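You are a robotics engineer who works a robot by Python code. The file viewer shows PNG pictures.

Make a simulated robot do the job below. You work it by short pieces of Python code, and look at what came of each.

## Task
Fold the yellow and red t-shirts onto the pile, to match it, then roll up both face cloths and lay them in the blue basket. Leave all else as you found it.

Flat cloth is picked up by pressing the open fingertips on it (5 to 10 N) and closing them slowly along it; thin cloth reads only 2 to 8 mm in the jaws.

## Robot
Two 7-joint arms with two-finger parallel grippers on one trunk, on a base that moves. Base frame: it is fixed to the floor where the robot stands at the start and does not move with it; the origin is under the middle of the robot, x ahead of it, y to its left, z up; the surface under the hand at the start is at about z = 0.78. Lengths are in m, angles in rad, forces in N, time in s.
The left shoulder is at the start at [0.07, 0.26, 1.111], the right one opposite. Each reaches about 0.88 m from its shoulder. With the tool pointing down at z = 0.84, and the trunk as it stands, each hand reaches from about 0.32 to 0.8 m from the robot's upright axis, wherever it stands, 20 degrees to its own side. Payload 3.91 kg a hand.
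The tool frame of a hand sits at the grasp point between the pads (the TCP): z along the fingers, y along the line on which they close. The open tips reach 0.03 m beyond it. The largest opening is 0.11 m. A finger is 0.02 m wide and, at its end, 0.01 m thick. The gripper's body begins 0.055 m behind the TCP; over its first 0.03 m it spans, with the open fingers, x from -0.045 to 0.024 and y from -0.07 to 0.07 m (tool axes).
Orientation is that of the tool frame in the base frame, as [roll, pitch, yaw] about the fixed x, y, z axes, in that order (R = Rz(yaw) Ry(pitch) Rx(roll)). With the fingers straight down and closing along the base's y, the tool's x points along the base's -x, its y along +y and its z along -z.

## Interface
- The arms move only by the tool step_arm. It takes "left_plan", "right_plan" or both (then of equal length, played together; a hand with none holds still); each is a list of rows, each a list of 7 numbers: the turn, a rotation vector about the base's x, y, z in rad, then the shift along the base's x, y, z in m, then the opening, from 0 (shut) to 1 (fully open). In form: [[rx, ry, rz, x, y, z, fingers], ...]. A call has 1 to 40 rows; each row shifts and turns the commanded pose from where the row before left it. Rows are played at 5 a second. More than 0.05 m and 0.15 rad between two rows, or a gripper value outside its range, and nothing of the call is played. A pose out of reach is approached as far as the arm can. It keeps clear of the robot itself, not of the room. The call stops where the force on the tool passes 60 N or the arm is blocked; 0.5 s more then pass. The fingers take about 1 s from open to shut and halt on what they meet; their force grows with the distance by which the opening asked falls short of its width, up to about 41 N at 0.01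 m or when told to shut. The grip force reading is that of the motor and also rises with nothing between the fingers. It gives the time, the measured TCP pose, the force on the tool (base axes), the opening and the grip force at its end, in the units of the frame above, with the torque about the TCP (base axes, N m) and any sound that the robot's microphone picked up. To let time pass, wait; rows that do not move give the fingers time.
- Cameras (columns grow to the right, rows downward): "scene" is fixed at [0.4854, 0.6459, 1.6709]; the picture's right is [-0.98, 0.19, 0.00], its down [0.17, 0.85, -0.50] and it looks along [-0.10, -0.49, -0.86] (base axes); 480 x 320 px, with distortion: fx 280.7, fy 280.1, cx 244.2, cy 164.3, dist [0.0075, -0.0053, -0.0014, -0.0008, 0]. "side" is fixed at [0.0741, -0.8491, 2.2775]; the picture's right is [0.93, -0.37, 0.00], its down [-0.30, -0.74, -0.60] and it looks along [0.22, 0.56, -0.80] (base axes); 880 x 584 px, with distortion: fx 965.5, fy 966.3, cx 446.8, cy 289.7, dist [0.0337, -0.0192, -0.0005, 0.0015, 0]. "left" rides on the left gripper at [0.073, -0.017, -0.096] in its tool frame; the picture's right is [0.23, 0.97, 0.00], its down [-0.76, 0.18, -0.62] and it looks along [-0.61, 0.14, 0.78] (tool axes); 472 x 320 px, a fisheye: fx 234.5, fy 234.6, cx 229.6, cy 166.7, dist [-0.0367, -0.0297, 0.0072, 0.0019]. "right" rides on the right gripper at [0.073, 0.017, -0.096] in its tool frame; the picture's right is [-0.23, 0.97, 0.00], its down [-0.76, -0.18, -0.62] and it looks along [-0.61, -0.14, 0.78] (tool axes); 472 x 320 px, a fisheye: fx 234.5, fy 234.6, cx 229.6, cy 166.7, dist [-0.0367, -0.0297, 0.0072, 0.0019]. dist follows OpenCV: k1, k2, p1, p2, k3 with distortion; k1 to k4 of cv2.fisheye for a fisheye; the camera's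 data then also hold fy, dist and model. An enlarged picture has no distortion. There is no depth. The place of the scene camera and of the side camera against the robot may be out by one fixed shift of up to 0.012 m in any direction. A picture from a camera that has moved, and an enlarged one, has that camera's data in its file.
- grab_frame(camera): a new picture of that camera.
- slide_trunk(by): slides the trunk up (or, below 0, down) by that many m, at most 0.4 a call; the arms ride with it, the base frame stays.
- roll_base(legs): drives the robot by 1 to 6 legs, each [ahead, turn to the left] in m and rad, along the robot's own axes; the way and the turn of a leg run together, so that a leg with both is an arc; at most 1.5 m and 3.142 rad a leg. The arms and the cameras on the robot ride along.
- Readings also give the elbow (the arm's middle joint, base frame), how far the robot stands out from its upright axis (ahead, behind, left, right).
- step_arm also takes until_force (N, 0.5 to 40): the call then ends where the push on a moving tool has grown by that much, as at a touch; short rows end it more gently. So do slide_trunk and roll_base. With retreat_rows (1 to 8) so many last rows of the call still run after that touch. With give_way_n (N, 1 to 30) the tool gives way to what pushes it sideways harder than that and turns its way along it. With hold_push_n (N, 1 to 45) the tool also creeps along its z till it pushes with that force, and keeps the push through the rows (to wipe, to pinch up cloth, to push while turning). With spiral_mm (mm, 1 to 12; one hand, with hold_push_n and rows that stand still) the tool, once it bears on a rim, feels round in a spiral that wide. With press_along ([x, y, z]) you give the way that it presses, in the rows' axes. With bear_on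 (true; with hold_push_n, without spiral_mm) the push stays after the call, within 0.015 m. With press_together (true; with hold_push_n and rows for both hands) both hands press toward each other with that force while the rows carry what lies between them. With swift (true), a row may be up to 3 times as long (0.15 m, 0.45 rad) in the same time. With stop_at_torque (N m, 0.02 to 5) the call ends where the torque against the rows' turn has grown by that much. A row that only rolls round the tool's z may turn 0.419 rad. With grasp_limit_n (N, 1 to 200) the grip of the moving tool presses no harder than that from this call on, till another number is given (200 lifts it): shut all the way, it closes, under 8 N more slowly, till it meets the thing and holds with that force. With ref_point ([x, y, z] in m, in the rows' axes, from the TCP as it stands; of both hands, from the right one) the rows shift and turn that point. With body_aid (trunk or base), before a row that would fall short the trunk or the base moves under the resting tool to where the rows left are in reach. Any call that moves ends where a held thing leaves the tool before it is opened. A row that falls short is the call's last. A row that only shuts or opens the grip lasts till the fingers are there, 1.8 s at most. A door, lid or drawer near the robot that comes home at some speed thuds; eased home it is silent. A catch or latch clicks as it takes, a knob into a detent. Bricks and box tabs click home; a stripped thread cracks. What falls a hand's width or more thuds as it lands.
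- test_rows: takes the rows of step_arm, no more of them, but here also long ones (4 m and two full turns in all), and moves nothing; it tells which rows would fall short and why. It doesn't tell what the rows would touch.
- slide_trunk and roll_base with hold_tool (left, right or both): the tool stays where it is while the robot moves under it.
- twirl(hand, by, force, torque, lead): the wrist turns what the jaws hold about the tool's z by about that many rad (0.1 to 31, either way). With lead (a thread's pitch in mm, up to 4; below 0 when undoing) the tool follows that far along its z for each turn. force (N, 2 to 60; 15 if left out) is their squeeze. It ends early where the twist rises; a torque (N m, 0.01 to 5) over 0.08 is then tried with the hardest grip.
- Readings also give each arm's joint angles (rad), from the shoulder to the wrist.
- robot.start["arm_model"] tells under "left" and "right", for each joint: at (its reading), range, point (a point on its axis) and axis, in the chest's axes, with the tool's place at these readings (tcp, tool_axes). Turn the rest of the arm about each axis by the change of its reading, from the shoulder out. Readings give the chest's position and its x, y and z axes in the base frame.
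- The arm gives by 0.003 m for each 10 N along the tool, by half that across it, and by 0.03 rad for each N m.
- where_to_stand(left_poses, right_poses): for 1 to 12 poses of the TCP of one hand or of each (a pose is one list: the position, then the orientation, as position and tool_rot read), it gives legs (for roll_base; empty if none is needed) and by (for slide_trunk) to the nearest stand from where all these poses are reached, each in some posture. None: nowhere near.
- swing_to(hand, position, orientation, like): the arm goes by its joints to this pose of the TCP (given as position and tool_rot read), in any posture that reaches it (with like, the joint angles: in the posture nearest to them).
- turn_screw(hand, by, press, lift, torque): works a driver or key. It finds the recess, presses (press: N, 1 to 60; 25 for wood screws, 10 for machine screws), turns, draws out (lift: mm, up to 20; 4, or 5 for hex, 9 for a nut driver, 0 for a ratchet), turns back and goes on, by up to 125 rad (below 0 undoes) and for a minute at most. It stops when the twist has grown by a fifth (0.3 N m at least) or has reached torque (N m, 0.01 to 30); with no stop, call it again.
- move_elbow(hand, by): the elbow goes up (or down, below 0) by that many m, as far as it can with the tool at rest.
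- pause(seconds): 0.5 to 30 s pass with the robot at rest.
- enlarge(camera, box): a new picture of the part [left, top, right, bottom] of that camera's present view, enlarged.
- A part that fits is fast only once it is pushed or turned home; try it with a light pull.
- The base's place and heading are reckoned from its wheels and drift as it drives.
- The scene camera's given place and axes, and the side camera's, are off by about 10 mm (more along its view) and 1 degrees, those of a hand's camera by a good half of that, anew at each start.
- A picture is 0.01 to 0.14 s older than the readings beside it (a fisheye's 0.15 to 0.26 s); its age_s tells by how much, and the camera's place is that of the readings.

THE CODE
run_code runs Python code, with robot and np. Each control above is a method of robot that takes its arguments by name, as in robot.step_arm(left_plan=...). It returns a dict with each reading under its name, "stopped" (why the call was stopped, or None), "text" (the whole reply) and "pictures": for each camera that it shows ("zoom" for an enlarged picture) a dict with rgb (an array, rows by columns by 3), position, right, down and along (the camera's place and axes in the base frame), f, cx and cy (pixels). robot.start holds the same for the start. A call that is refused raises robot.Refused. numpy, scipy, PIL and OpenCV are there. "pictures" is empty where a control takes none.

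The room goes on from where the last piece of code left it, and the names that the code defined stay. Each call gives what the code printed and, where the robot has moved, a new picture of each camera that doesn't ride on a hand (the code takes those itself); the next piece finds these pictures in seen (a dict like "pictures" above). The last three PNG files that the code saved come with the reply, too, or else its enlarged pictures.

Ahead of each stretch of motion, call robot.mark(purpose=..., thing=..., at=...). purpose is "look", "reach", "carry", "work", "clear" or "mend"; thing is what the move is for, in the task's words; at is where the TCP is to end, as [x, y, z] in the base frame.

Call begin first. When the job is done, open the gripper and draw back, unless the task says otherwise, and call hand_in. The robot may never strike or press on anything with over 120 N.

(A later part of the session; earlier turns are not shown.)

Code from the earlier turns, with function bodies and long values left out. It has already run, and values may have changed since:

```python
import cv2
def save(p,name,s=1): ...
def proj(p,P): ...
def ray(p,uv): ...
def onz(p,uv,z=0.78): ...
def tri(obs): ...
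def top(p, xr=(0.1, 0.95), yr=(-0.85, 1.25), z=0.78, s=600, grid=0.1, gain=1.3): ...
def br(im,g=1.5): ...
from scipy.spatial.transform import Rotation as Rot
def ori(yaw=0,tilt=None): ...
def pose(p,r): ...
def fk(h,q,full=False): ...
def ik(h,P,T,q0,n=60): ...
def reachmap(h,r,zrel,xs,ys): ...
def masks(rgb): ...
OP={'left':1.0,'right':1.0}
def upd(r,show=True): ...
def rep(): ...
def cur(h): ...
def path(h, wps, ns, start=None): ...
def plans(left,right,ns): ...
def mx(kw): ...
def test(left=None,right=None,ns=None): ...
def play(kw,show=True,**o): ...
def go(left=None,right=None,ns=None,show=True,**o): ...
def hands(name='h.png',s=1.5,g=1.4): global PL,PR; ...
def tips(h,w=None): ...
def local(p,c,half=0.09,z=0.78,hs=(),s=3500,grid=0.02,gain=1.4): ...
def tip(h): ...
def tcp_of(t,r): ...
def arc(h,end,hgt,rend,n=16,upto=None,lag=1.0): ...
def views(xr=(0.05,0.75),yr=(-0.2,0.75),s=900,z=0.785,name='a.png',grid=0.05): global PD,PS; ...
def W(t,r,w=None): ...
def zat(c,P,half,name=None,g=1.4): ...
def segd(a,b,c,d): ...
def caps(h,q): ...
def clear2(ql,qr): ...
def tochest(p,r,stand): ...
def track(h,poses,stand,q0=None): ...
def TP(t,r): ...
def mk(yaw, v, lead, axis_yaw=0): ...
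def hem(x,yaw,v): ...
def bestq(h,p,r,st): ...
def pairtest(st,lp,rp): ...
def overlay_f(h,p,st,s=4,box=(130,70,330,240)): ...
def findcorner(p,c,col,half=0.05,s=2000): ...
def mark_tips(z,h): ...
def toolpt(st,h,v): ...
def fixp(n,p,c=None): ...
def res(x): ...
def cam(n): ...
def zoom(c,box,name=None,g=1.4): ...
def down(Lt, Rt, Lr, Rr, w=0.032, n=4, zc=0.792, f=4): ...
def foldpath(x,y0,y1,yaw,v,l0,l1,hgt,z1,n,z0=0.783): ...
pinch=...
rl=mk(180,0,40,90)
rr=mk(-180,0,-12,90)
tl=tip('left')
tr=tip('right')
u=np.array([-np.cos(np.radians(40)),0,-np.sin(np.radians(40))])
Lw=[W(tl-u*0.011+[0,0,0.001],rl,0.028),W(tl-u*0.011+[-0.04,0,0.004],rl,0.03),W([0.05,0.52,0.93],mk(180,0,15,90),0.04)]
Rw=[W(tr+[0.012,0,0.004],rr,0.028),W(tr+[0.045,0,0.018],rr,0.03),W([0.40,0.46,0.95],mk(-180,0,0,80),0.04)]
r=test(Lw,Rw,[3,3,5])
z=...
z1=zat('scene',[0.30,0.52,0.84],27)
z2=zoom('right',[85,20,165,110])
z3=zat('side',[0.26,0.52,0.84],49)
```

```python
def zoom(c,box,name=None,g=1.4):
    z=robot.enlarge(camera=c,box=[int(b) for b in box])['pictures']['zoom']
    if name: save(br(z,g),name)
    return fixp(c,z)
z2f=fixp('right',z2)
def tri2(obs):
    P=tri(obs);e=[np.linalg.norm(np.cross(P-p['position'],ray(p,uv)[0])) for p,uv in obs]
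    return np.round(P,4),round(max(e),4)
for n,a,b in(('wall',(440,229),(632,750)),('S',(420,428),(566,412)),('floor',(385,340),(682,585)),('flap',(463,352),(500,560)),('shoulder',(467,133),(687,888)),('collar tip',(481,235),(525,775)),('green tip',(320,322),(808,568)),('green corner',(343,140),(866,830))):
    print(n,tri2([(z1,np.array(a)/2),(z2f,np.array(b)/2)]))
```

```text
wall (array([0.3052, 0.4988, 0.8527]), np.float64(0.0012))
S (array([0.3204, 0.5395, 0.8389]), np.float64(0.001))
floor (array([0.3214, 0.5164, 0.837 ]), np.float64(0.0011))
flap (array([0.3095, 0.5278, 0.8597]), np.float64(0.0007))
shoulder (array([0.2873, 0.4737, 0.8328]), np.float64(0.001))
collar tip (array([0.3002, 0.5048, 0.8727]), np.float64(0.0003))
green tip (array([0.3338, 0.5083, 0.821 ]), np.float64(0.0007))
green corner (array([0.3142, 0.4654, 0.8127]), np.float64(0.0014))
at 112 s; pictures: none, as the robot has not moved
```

```python
rr=mk(0,38,0);d=rr.apply([0,0,1]);print(d)
T=np.array([0.304,0.499,0.841])
robot.mark(purpose='mend',thing='yellow t-shirt',at=list(map(float,tcp_of(T,rr))))
Rw=[W(T-d*0.04,rr,0.024)]
r=test(None,Rw+[W(T,rr,0.024),W(T+[0,-0.045,-0.01],rr,0.024)],[14,3,3])
if 'every row' in r['text']:
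    go(None,Rw,[14]);hands()
    z1=zat('scene',[0.31,0.51,0.85],27);save(br(z1,2.0),'a.png',2)
```

```text
[-0.61566148  0.         -0.78801075]
{'right_plan': (np.float64(0.0217), np.float64(0.131), 20)}
every row is in reach
t 115.3 stopped None
  left [0.0432 0.5199 0.9569] rv [ 11.2 -11.4 -89.5] F [-0.1, 0.0, 0.4] w 0.0398 gf 0.0 q [ 1.63  0.56 -1.93  2.19 -1.05 -0.28  0.53] el [-0.209, 0.642, 1.289]
  right [0.3478 0.498  0.8956] rv [ 0.2 38.2  0.1] F [-0.8, -0.3, 1.4] w 0.0239 gf 0.1 q [ 1.53  0.26 -2.27  1.09 -0.52  0.86 -2.54] el [0.465, 0.269, 1.245]
["right joints allow a turn about the tool's z of: [6.283, -0.698]"]
at 115 s; pictures: scene, side, h.png, a.png
```

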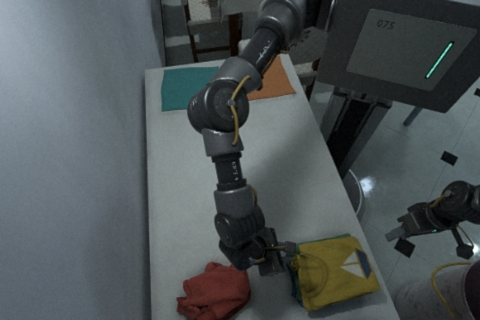

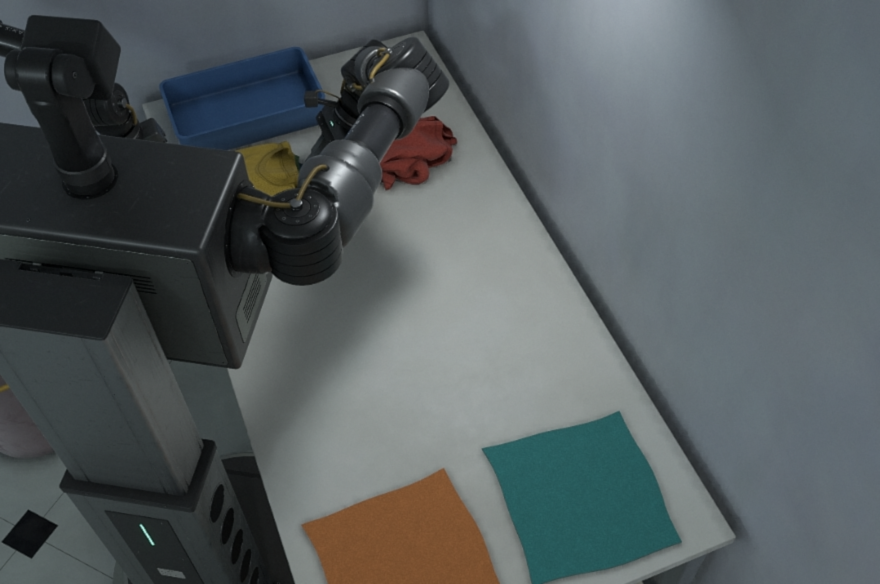

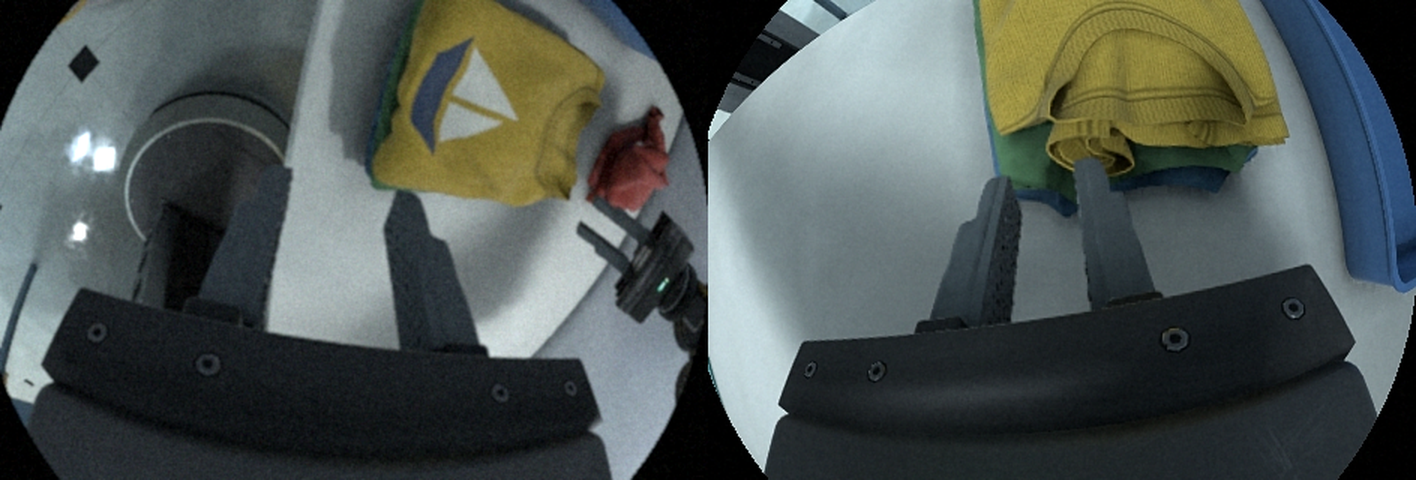

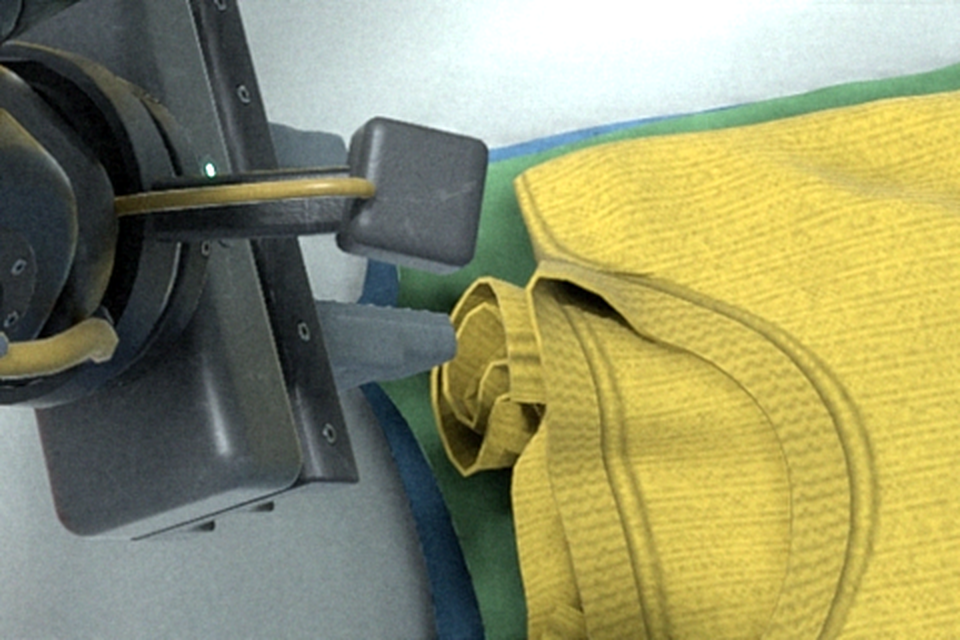

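```python
T=np.array([0.303,0.499,0.841])
go(None,[W(T,rr,0.024),W(T,rr,0.0),W(T,rr,0.0),W(T+[0.002,-0.040,-0.007],rr,0.0)],[3,4,1,5]);hands()
z1=zat('scene',[0.29,0.52,0.85],35);save(br(z1,2.0),'a.png',2)
```

```text
t 119.9 stopped None
  left [0.043  0.52   0.9569] rv [ 11.2 -11.4 -89.5] F [-0.4, -0.4, -0.1] w 0.0398 gf 0.1 q [ 1.63  0.56 -1.93  2.19 -1.05 -0.28  0.53] el [-0.209, 0.642, 1.289]
  right [0.3234 0.4596 0.8578] rv [-0.2 38.  -0.2] F [-0.8, 0.2, 1.0] w 0.0 gf 25.0 q [ 1.48  0.31 -2.26  1.25 -0.49  0.7  -2.52] el [0.48, 0.252, 1.227]
["right joints allow a turn about the tool's z of: [6.109, -0.698]"]
at 120 s; pictures: scene, side, h.png, a.png
```

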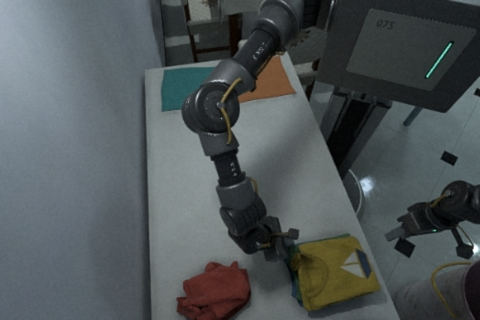

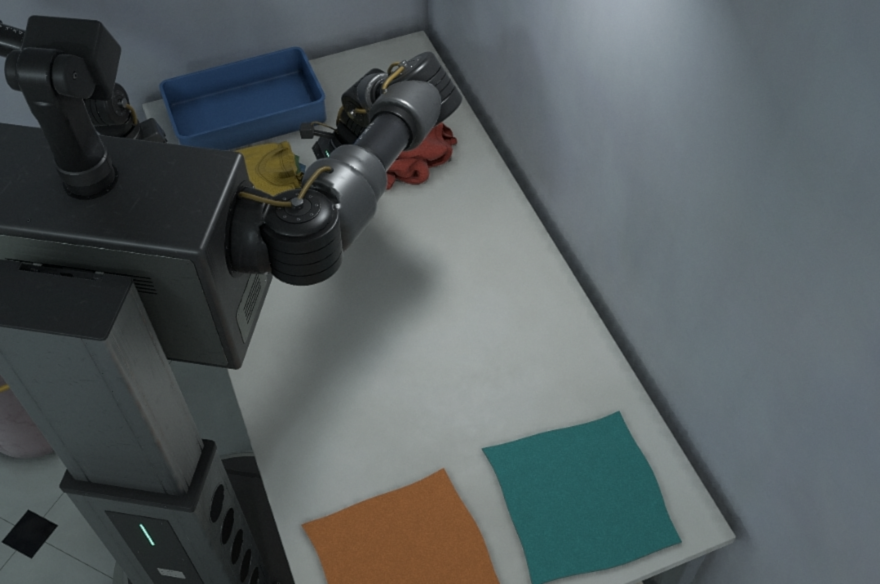

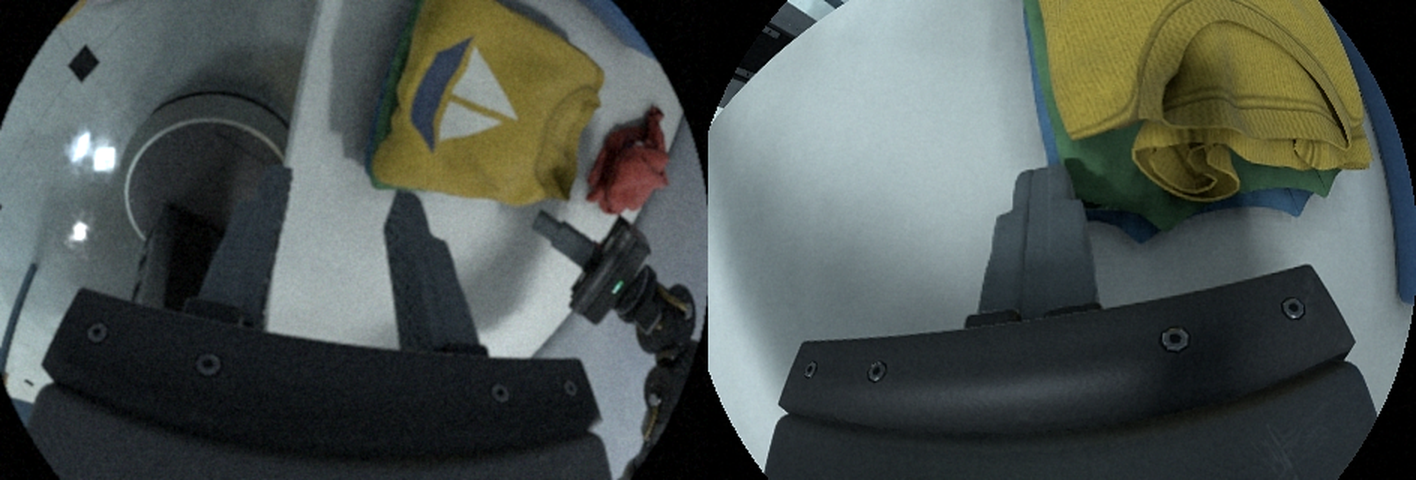

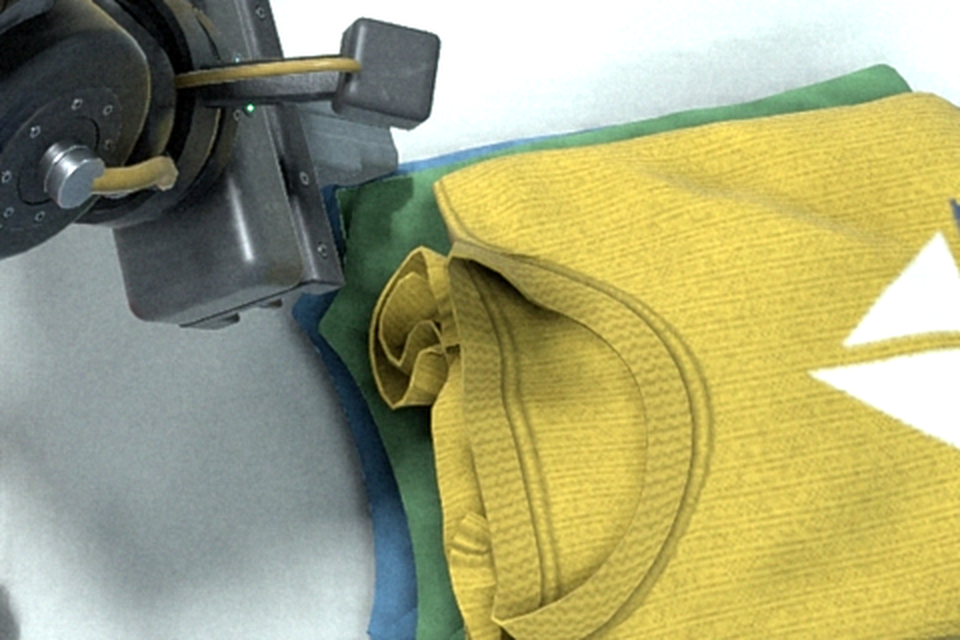

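```python
rr=mk(0,24,0)
go(None,[W([0.332,0.478,0.856],mk(0,30,0),0.026),W([0.322,0.503,0.858],rr,0.026),W([0.309,0.503,0.838],rr,0.026)],[3,2,3],show=False)
go(None,[W([0.308,0.503,0.815],rr,0.026)],[6],until_force=2.5);print(tip('right'))
hands('c.png')
pinch({'right':None},n=6,push=4,pre=1,post=2);hands()
z1=zat('scene',[0.29,0.52,0.85],35);save(br(z1,2.0),'a.png',2)
```

```text
t 123.4 stopped stopped in row 5 (right hand): the force on the tool changed by as much as was asked; the commanded pose now lies on the row's line, as far along as the tool got
  left [0.0432 0.5197 0.9569] rv [ 11.2 -11.4 -89.5] F [-0.4, 0.0, 0.2] w 0.0398 gf 0.0 q [ 1.63  0.56 -1.93  2.19 -1.05 -0.28  0.53] el [-0.209, 0.642, 1.289]
  right [0.3213 0.5028 0.8556] rv [ 0.1 23.9 -0.1] F [-0.5, -0.6, 2.3] w 0.0263 gf 0.1 q [ 1.53  0.15 -2.31  1.17 -0.58  0.57 -2.46] el [0.435, 0.294, 1.244]
STOP: stopped in row 5 (right hand): the force on the tool changed by as much as was asked; the commanded pose now lies on the row's line, as far along as the tool got
["right joints allow a turn about the tool's z of: [6.109, -0.698]", "stopped in row 5 (right hand): the force on the tool changed by as much as was asked; the commanded pose now lies on the row's line, as far along as the tool got"]
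[0.30914953 0.50286713 0.82817079]
t 126.6 stopped None
  left [0.0431 0.5196 0.9571] rv [ 11.2 -11.4 -89.5] F [-0.3, -0.4, -0.1] w 0.0398 gf 0.1 q [ 1.63  0.56 -1.93  2.19 -1.05 -0.28  0.53] el [-0.209, 0.642, 1.289]
  right [0.3208 0.5034 0.8552] rv [ 0.  24.2  0.3] F [-0.2, 0.6, 4.0] w 0.0022 gf 40.9 q [ 1.53  0.15 -2.32  1.16 -0.58  0.58 -2.47] el [0.434, 0.295, 1.243]
["right joints allow a turn about the tool's z of: [6.109, -0.698]"]
at 127 s; pictures: scene, side, c.png, h.png, a.png
```

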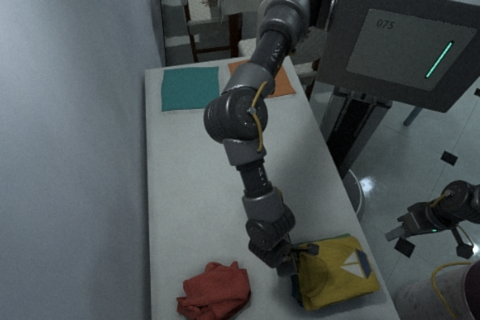

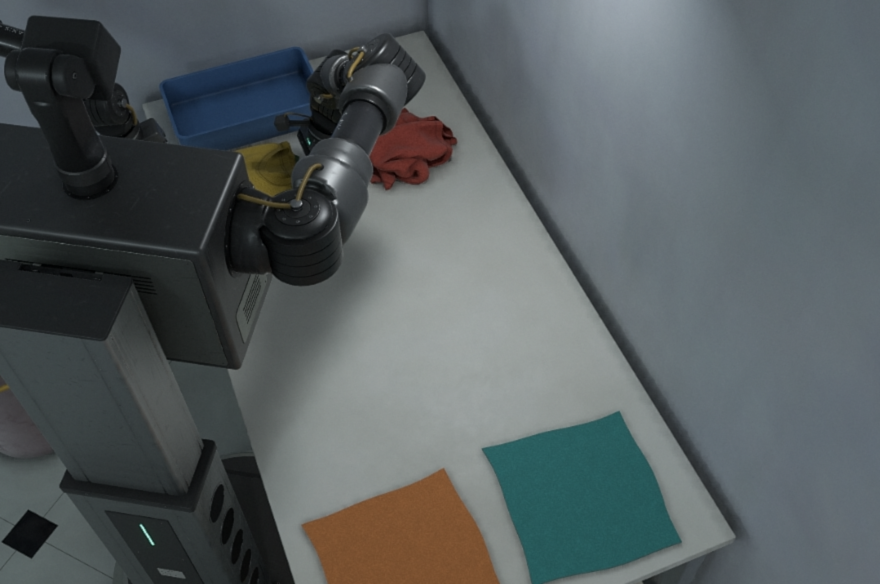

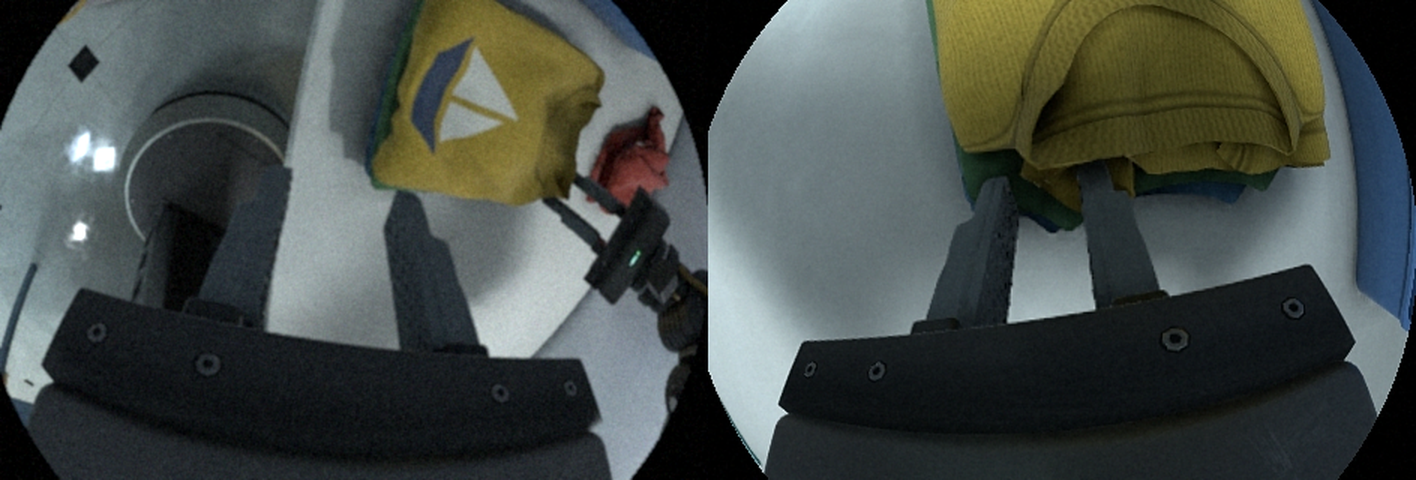

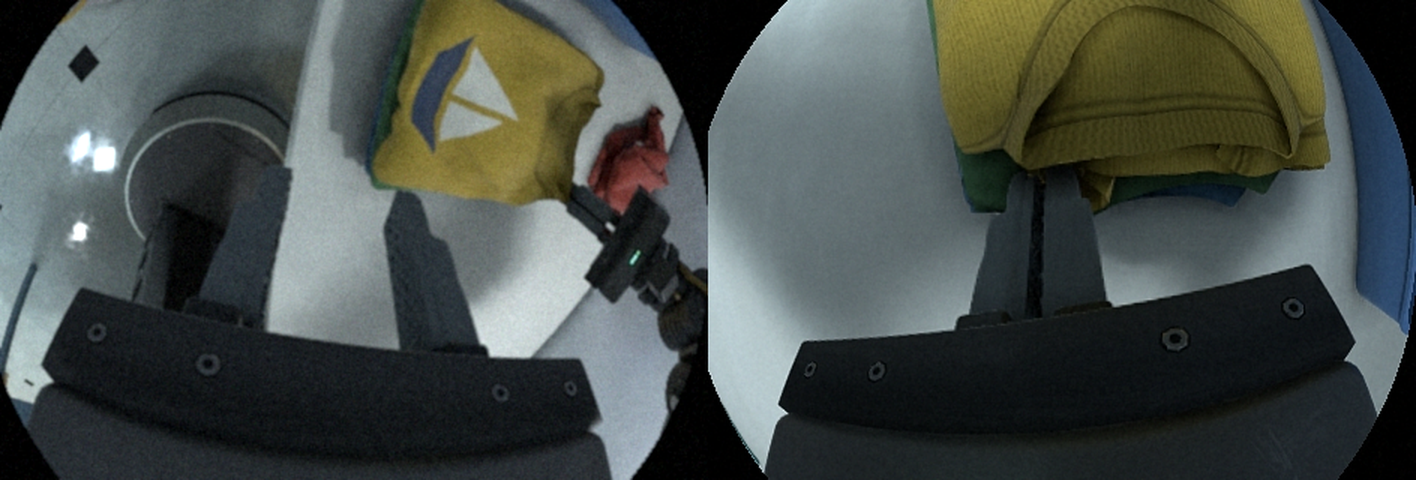

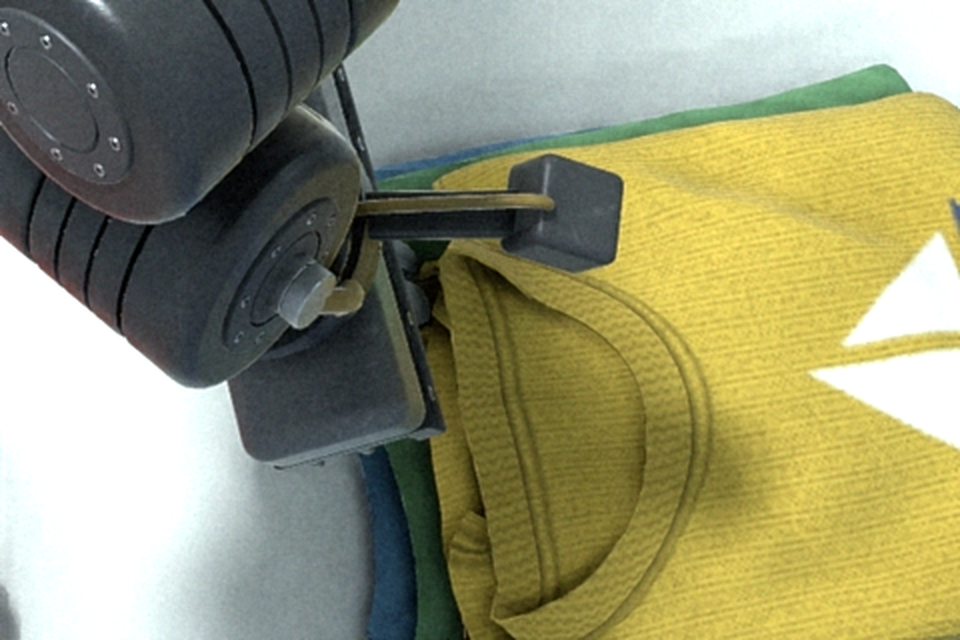

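```python
go(None,[W([0.310,0.499,0.833],rr),W([0.312,0.463,0.829],rr)],[1,5]);hands()
z1=zat('scene',[0.29,0.52,0.85],35);save(br(z1,2.0),'a.png',2)
```

```text
t 128.3 stopped None
  left [0.0433 0.5196 0.9571] rv [ 11.2 -11.4 -89.5] F [-0.1, -0.1, 0.3] w 0.0398 gf 0.1 q [ 1.62  0.56 -1.94  2.19 -1.05 -0.28  0.52] el [-0.209, 0.642, 1.289]
  right [0.3248 0.4625 0.8553] rv [ 0.1 23.8 -0.2] F [-1.2, 0.7, 1.1] w 0.0022 gf 41.2 q [ 1.53  0.26 -2.25  1.35 -0.63  0.44 -2.48] el [0.468, 0.267, 1.247]
["right joints allow a turn about the tool's z of: [5.934, -0.698]"]
at 128 s; pictures: scene, side, h.png, a.png
```

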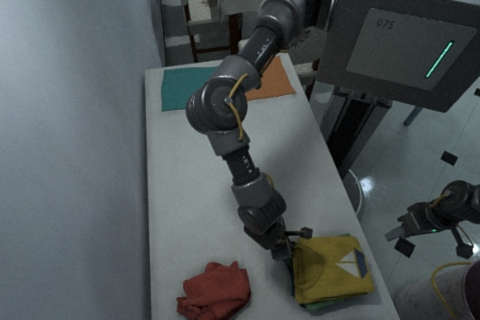

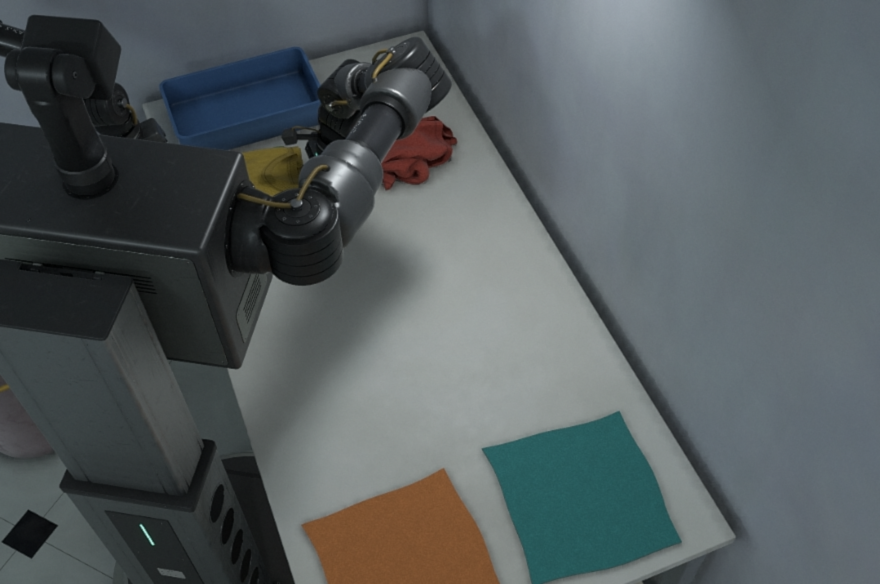

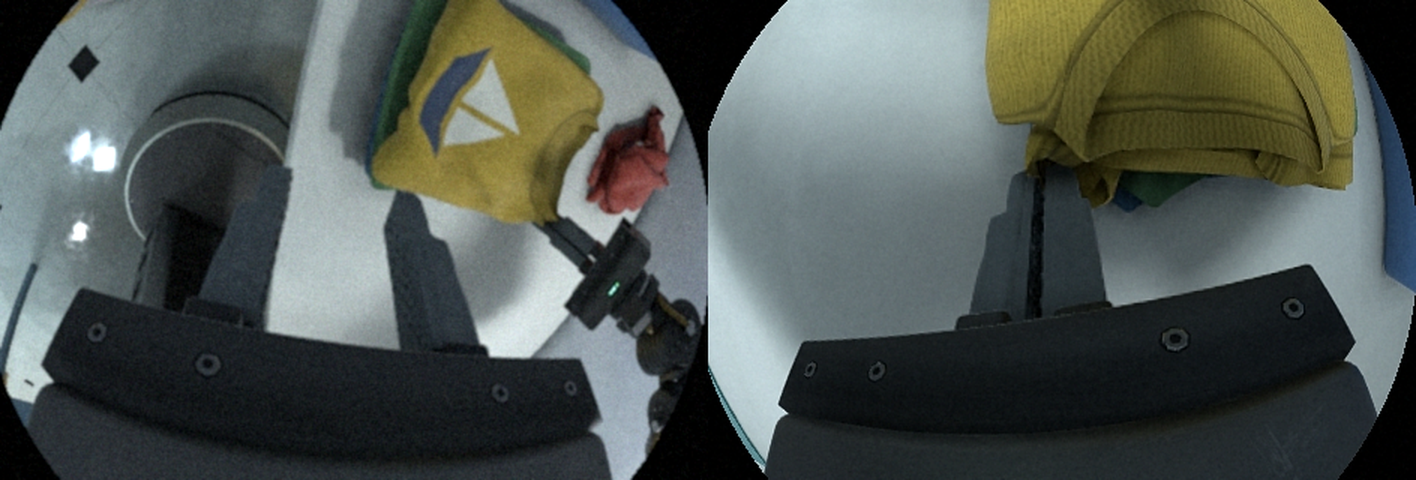

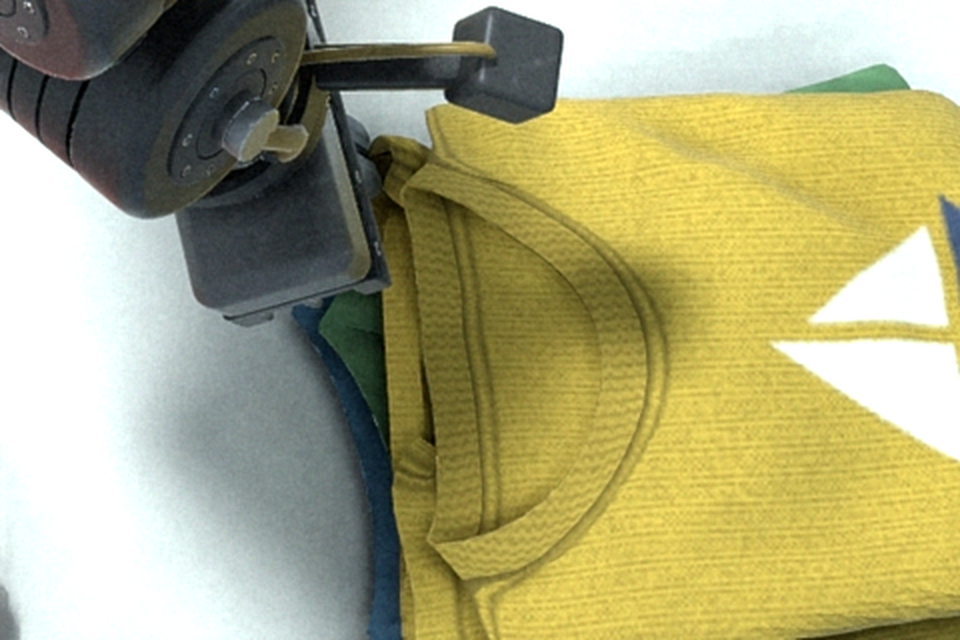

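```python
zq=zat('scene',[0.22,0.53,0.83],50);save(local(zq,(0.22,0.54),half=0.15,s=3000,z=0.83,gain=1.8,hs=['right']),'a.png')
rl=Rot.from_rotvec([0,-15,0],degrees=True)*Rot.from_rotvec([-25,0,0],degrees=True)*ori(270)
test([W([0.2,0.58,0.92],rl,0.0),W([0.31,0.575,0.86],rl,0.0),W([0.31,0.575,0.825],rl,0.0),W([0.305,0.615,0.825],rl,0.0)],None,[6,4,2,2])
```

```text
{'left_plan': (np.float64(0.0393), np.float64(0.072), 14)}
left hand would fall short: row 12, 13, 14 (row 12: joint 3 at its end (1 is at the shoulder); short by 0.008 m and 0.0 rad; the last pose is in reach with the trunk moved by -0.1 m; with body_aid the robot looks for a place from which the rows are in reach)
at 128 s; pictures: scene, side, a.png
```

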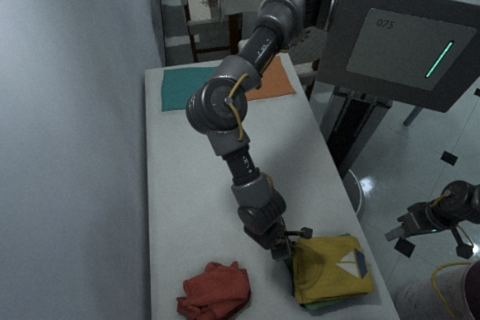

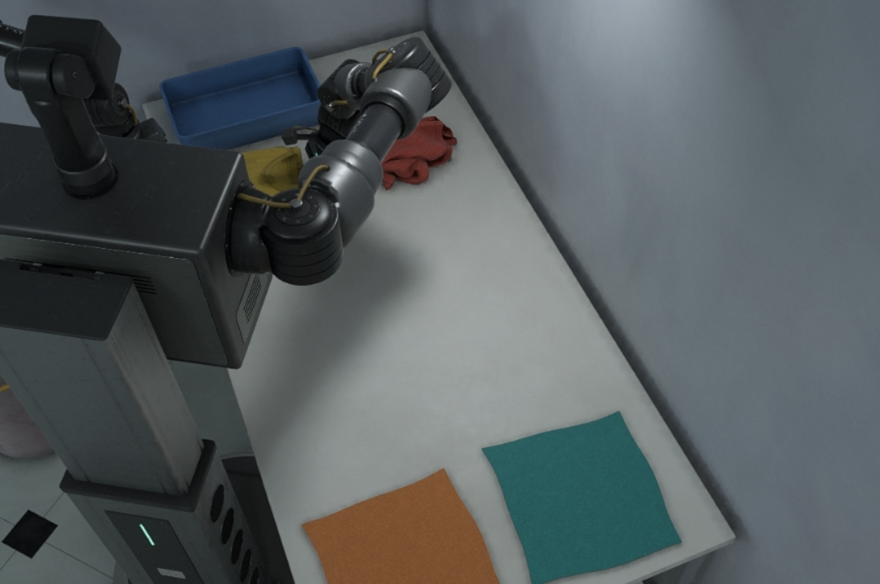

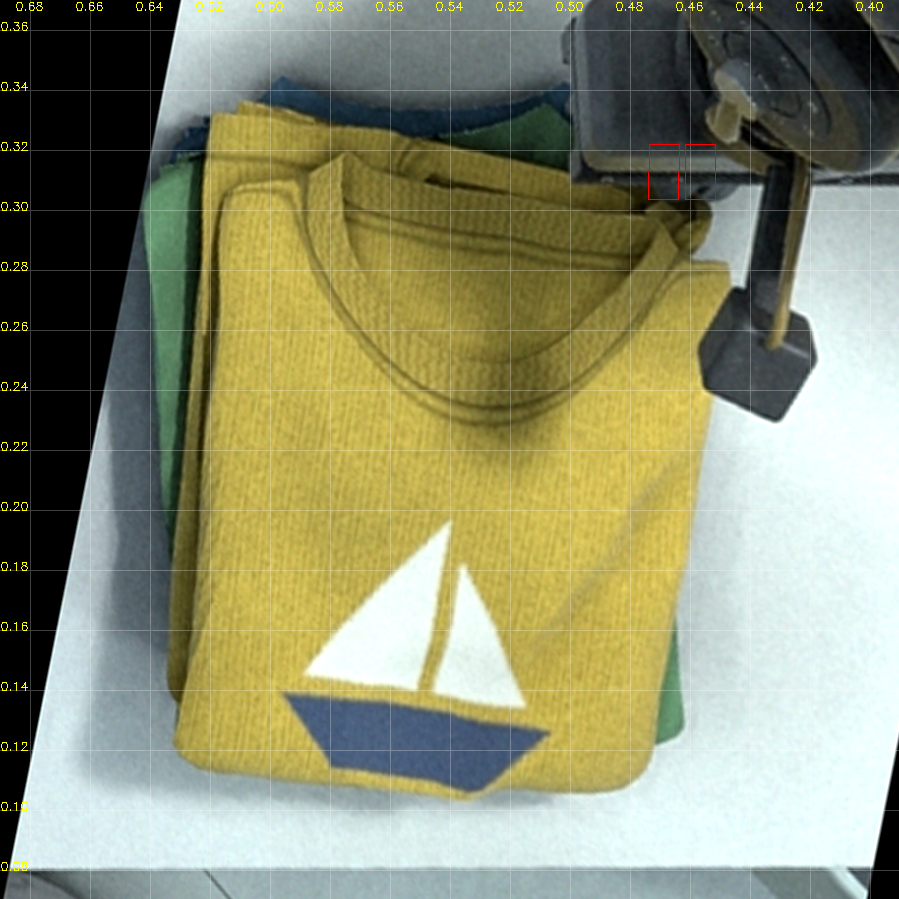

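```python
ok=None
for a,b in((-25,-20),(-30,-15),(-35,-10)):
    rl=Rot.from_rotvec([0,a,0],degrees=True)*Rot.from_rotvec([b,0,0],degrees=True)*ori(270)
    r=test([W([0.18,0.58,0.92],rl,0.0),W([0.285,0.59,0.86],rl,0.0),W([0.285,0.59,0.825],rl,0.0),W([0.278,0.618,0.825],rl,0.0)],None,[5,4,2,2])
    if 'every row' in r['text']: ok=rl;break
if ok is not None:
    rl=ok
    robot.mark(purpose='mend',thing='yellow t-shirt',at=list(map(float,tcp_of([0.279,0.613,0.835],rl))))
    go([W([0.18,0.58,0.92],rl,0.004),W([0.285,0.59,0.858],rl,0.004)],None,[5,4],show=False)
    go([W([0.285,0.59,0.822],rl,0.004)],None,[6],until_force=2.5);print(tip('left'))
    o=OP['left']
    play({'left_plan':[[0,0,0,0,0,0,o]]+[[0,0,0,-0.0016,0.0046,0,o]]*5},hold_push_n=2.5,press_along=[0,0,-1]);hands()
    zq=zat('scene',[0.22,0.53,0.83],50);save(local(zq,(0.22,0.54),half=0.15,s=3000,z=0.83,gain=1.8),'a.png')
```

```text
{'left_plan': (np.float64(0.0379), np.float64(0.079), 13)}
every row is in reach
t 133.0 stopped stopped in row 5 (left hand): the force on the tool changed by as much as was asked; the commanded pose now lies on the row's line, as far along as the tool got
  left [0.273  0.6006 0.8637] rv [  4.  -35.3 -91.8] F [-0.4, 0.1, 3.0] w 0.0038 gf 0.1 q [ 1.35  0.04 -1.94  0.78 -0.77  0.53 -0.16] el [-0.028, 0.568, 1.189]
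  right [0.3247 0.4629 0.855 ] rv [ 0.1 23.8 -0.2] F [-0.4, 0.4, 1.7] w 0.0022 gf 41.4 q [ 1.53  0.26 -2.25  1.35 -0.63  0.44 -2.48] el [0.467, 0.267, 1.247]
STOP: stopped in row 5 (left hand): the force on the tool changed by as much as was asked; the commanded pose now lies on the row's line, as far along as the tool got
["left joints allow a turn about the tool's z of: [3.316, -3.84]", "stopped in row 5 (left hand): the force on the tool changed by as much as was asked; the commanded pose now lies on the row's line, as far along as the tool got"]
[0.28495198 0.59030439 0.83818234]
t 134.8 stopped None
  left [0.265  0.623  0.8631] rv [  4.2 -35.4 -91.7] F [0.3, -1.2, 1.6] w 0.0038 gf 0.1 q [ 1.35  0.02 -1.99  0.68 -0.76  0.62 -0.2 ] el [-0.023, 0.565, 1.188]
  right [0.3246 0.4625 0.8553] rv [ 0.1 23.8 -0.2] F [-0.7, 0.8, 0.4] w 0.0022 gf 41.5 q [ 1.53  0.26 -2.25  1.35 -0.63  0.44 -2.48] el [0.467, 0.267, 1.247]
["left joints allow a turn about the tool's z of: [3.316, -3.665]"]
at 135 s; pictures: scene, side, h.png, a.png
```

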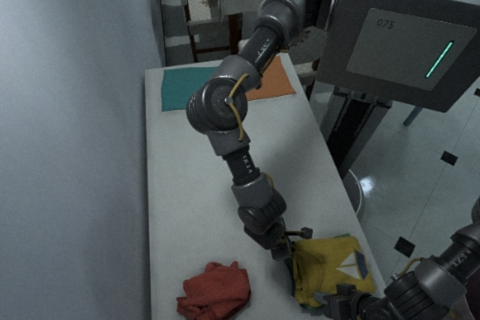

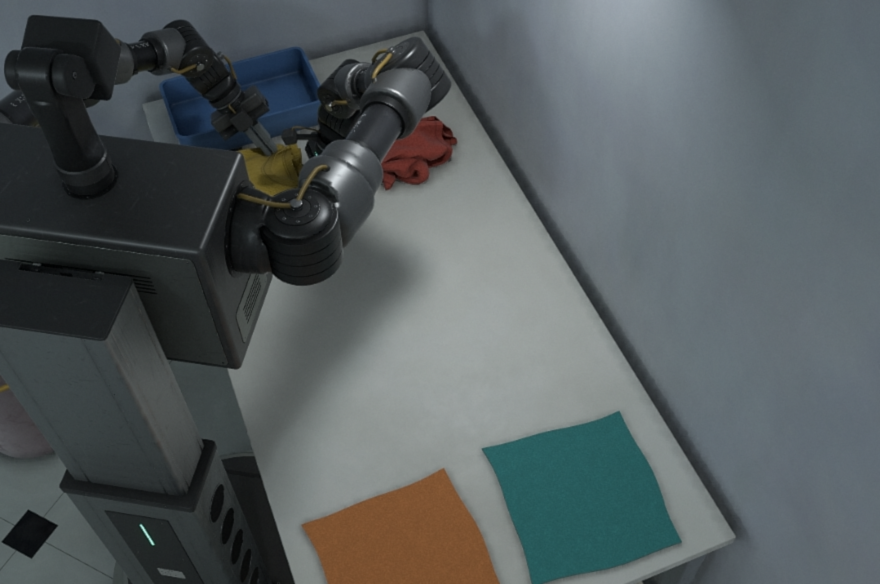

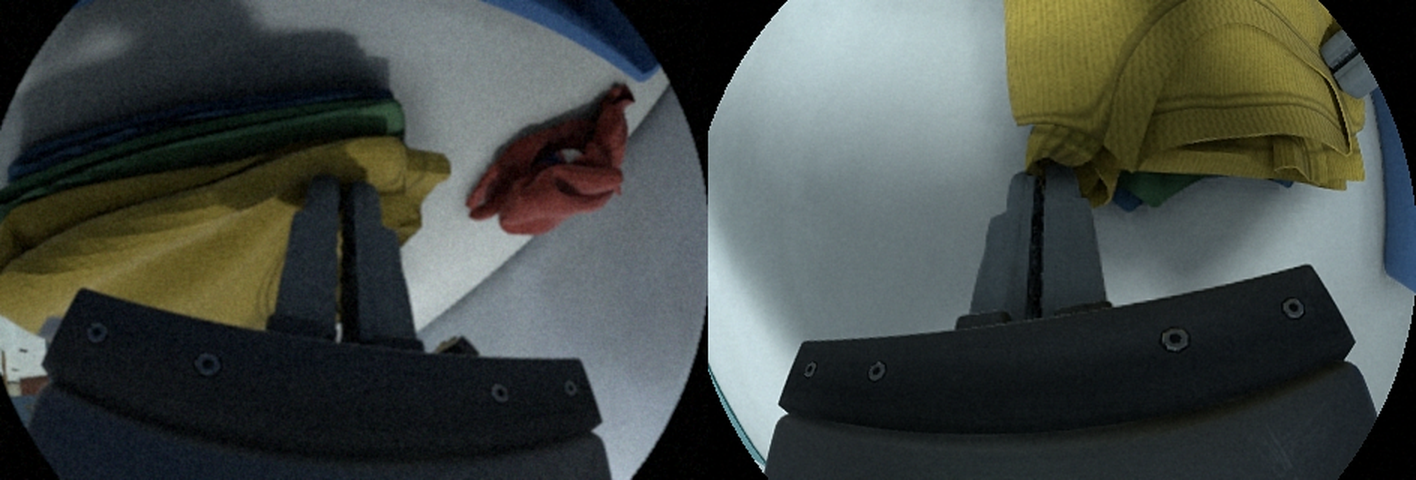

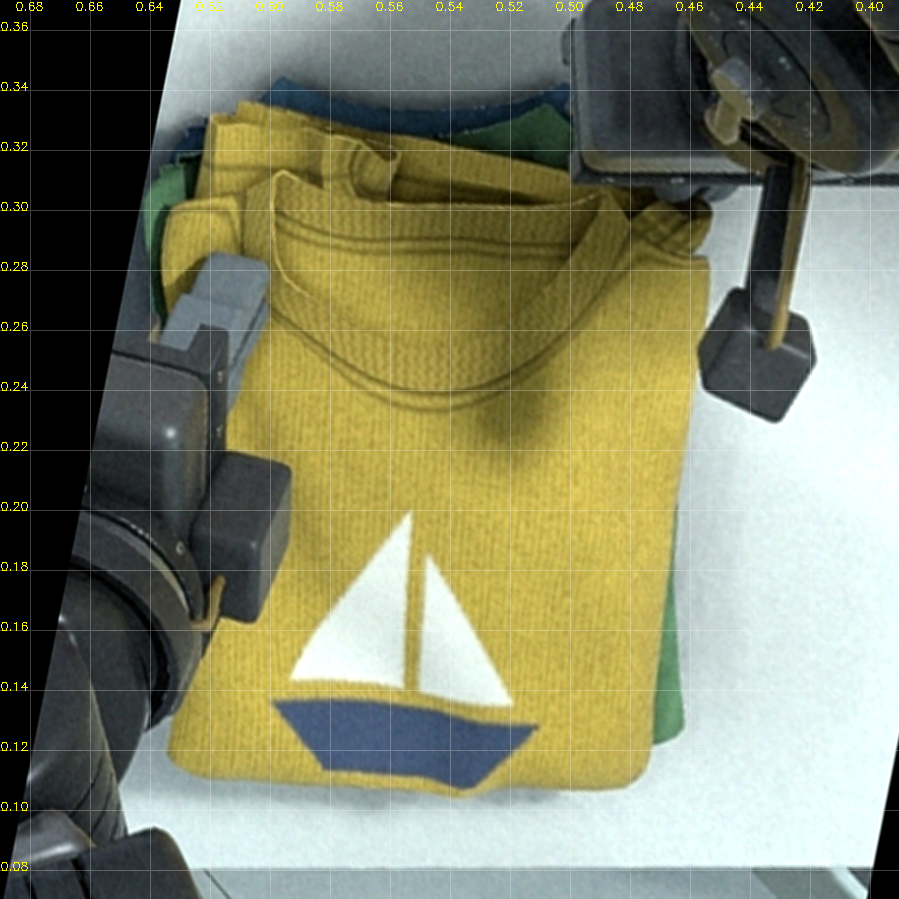

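```python
tl=tip('left');tr=tip('right')
Lw=[W(tl+[0,0,0.015],rl,0.006),W(tl+[-0.02,0,0.05],rl,0.02),W([0.17,0.55,0.98],mk(180,0,10,70),0.04)]
Rw=[W(tr+[0.002,0.002,0.002],rr,0.016),W(tr+[0.035,0.0,0.025],rr,0.02),W([0.44,0.43,0.98],mk(-30,0,0),0.04)]
robot.mark(purpose='clear',thing='yellow t-shirt',at=list(map(float,Rw[-1][0])))
r=test(Lw,Rw,[3,3,6])
if 'every row' in r['text']:
    go(Lw,Rw,[3,3,6]);hands()
    zq=zat('scene',[0.22,0.53,0.83],50);save(local(zq,(0.22,0.54),half=0.15,s=3000,z=0.83,gain=1.8),'a.png')
    zr=zat('scene',[0.55,0.55,0.81],45);save(br(zr,1.9),'b.png',2)
```

```text
{'left_plan': (np.float64(0.0315), np.float64(0.081), 12), 'right_plan': (np.float64(0.0341), np.float64(0.111), 12)}
every row is in reach
t 138.4 stopped None
  left [0.1638 0.5509 1.0103] rv [   6.5   -9.3 -109.7] F [-0.1, 0.0, 0.2] w 0.04 gf 0.0 q [ 1.75  0.26 -1.89  1.72 -1.1   0.11  0.1 ] el [-0.101, 0.614, 1.337]
  right [0.4397 0.4297 1.01  ] rv [  0.1  -0.  -29.9] F [0.7, -0.2, -0.2] w 0.0401 gf 0.1 q [ 1.88  0.41 -2.17  1.62 -1.08  0.26 -1.98] el [0.499, 0.218, 1.373]
["left joints allow a turn about the tool's z of: [3.316, -2.967]", "right joints allow a turn about the tool's z of: [5.061, -1.047]"]
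at 138 s; pictures: scene, side, h.png, a.png, b.png
```

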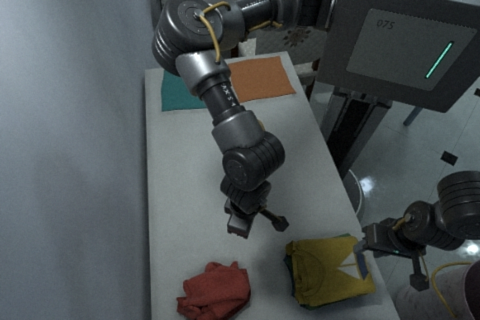

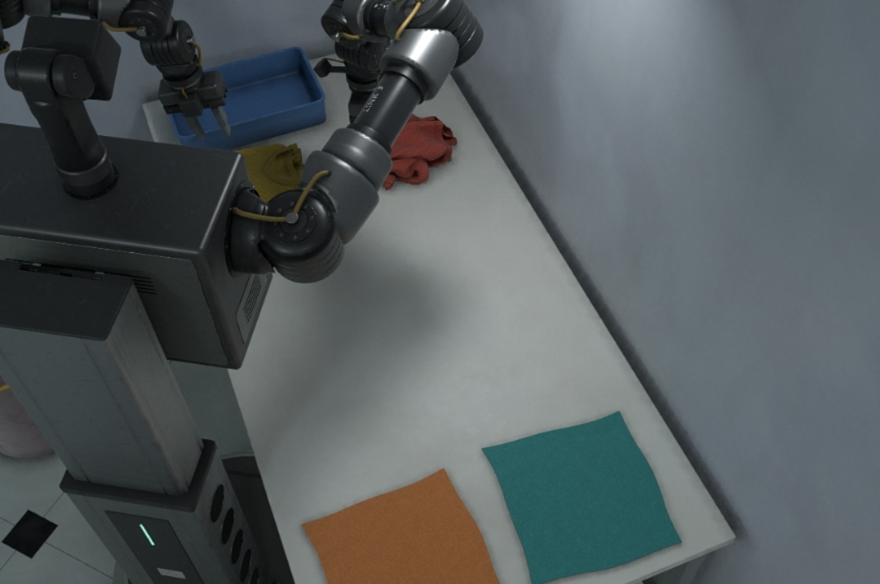

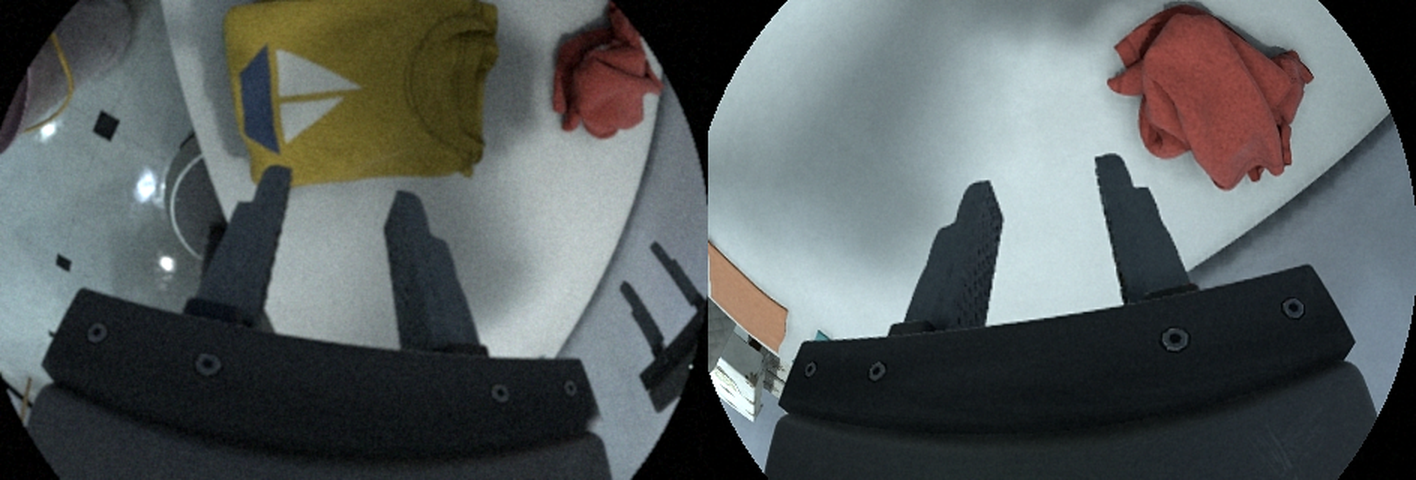

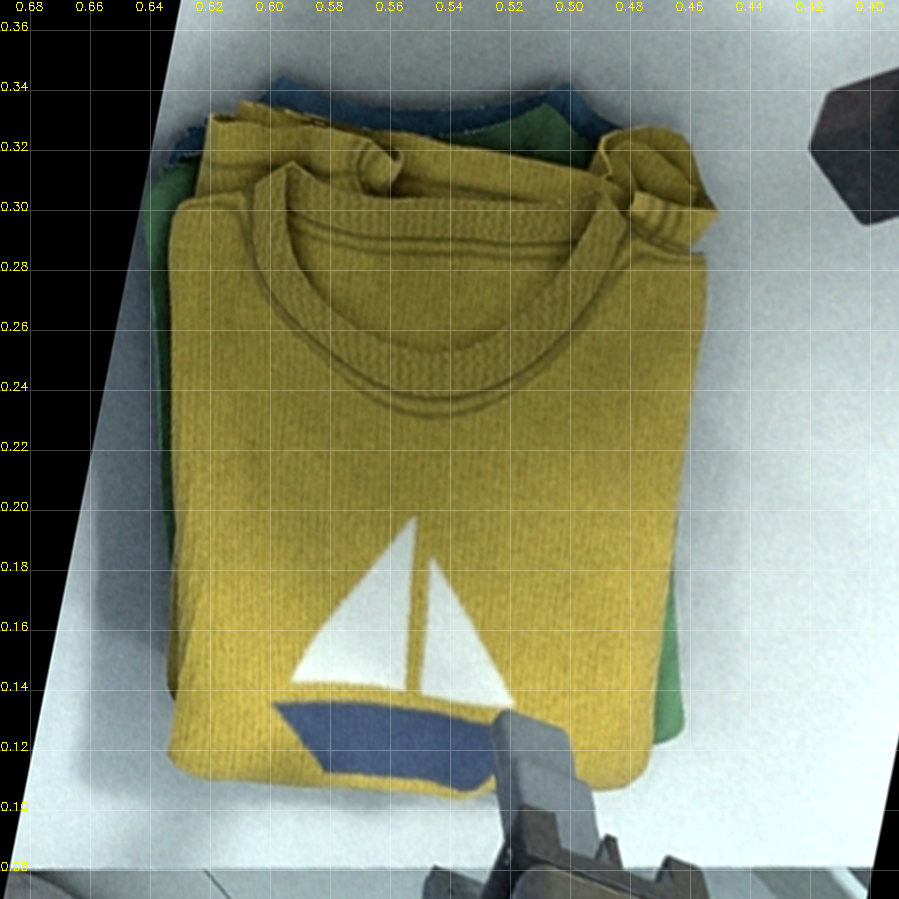

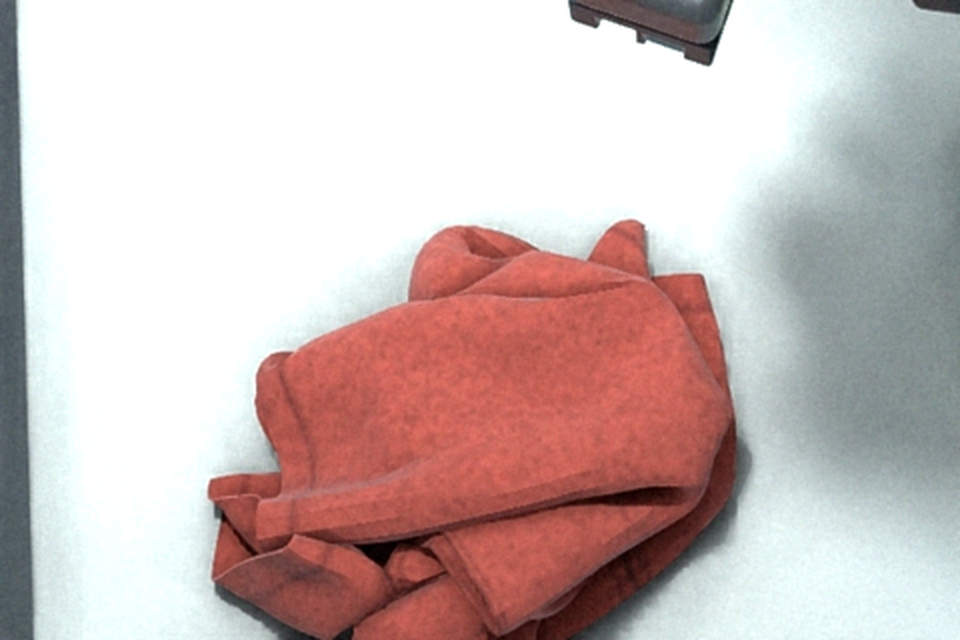

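```python
def enh(im,g=1.9):
    a=im['rgb'] if isinstance(im,dict) else im
    r=a[...,0].astype(float);m=masks(a)['red']
    if m.sum()<50: return br(a,g)
    hi=np.percentile(r[m],99.5);v=np.clip(r/hi,0,1.0)**0.9*255
    c=cv2.createCLAHE(3.0,(4,4)).apply(v.astype(np.uint8))
    out=br(a,1.0).copy();mm=cv2.dilate(m.astype(np.uint8),np.ones((3,3)))>0
    out[mm]=np.stack([c,c*0.72,c*0.68],-1)[mm].astype(np.uint8);return out
zr=zat('scene',[0.56,0.55,0.81],36);save(enh(zr),'a.png',2.4)
zh=zoom('right',[262,0,410,135]);save(enh(zh),'b.png',2.2)
zl=zoom('left',[360,0,450,100]);save(enh(zl),'c.png',2)
```

```text
at 138 s; pictures: a.png, b.png, c.png
```

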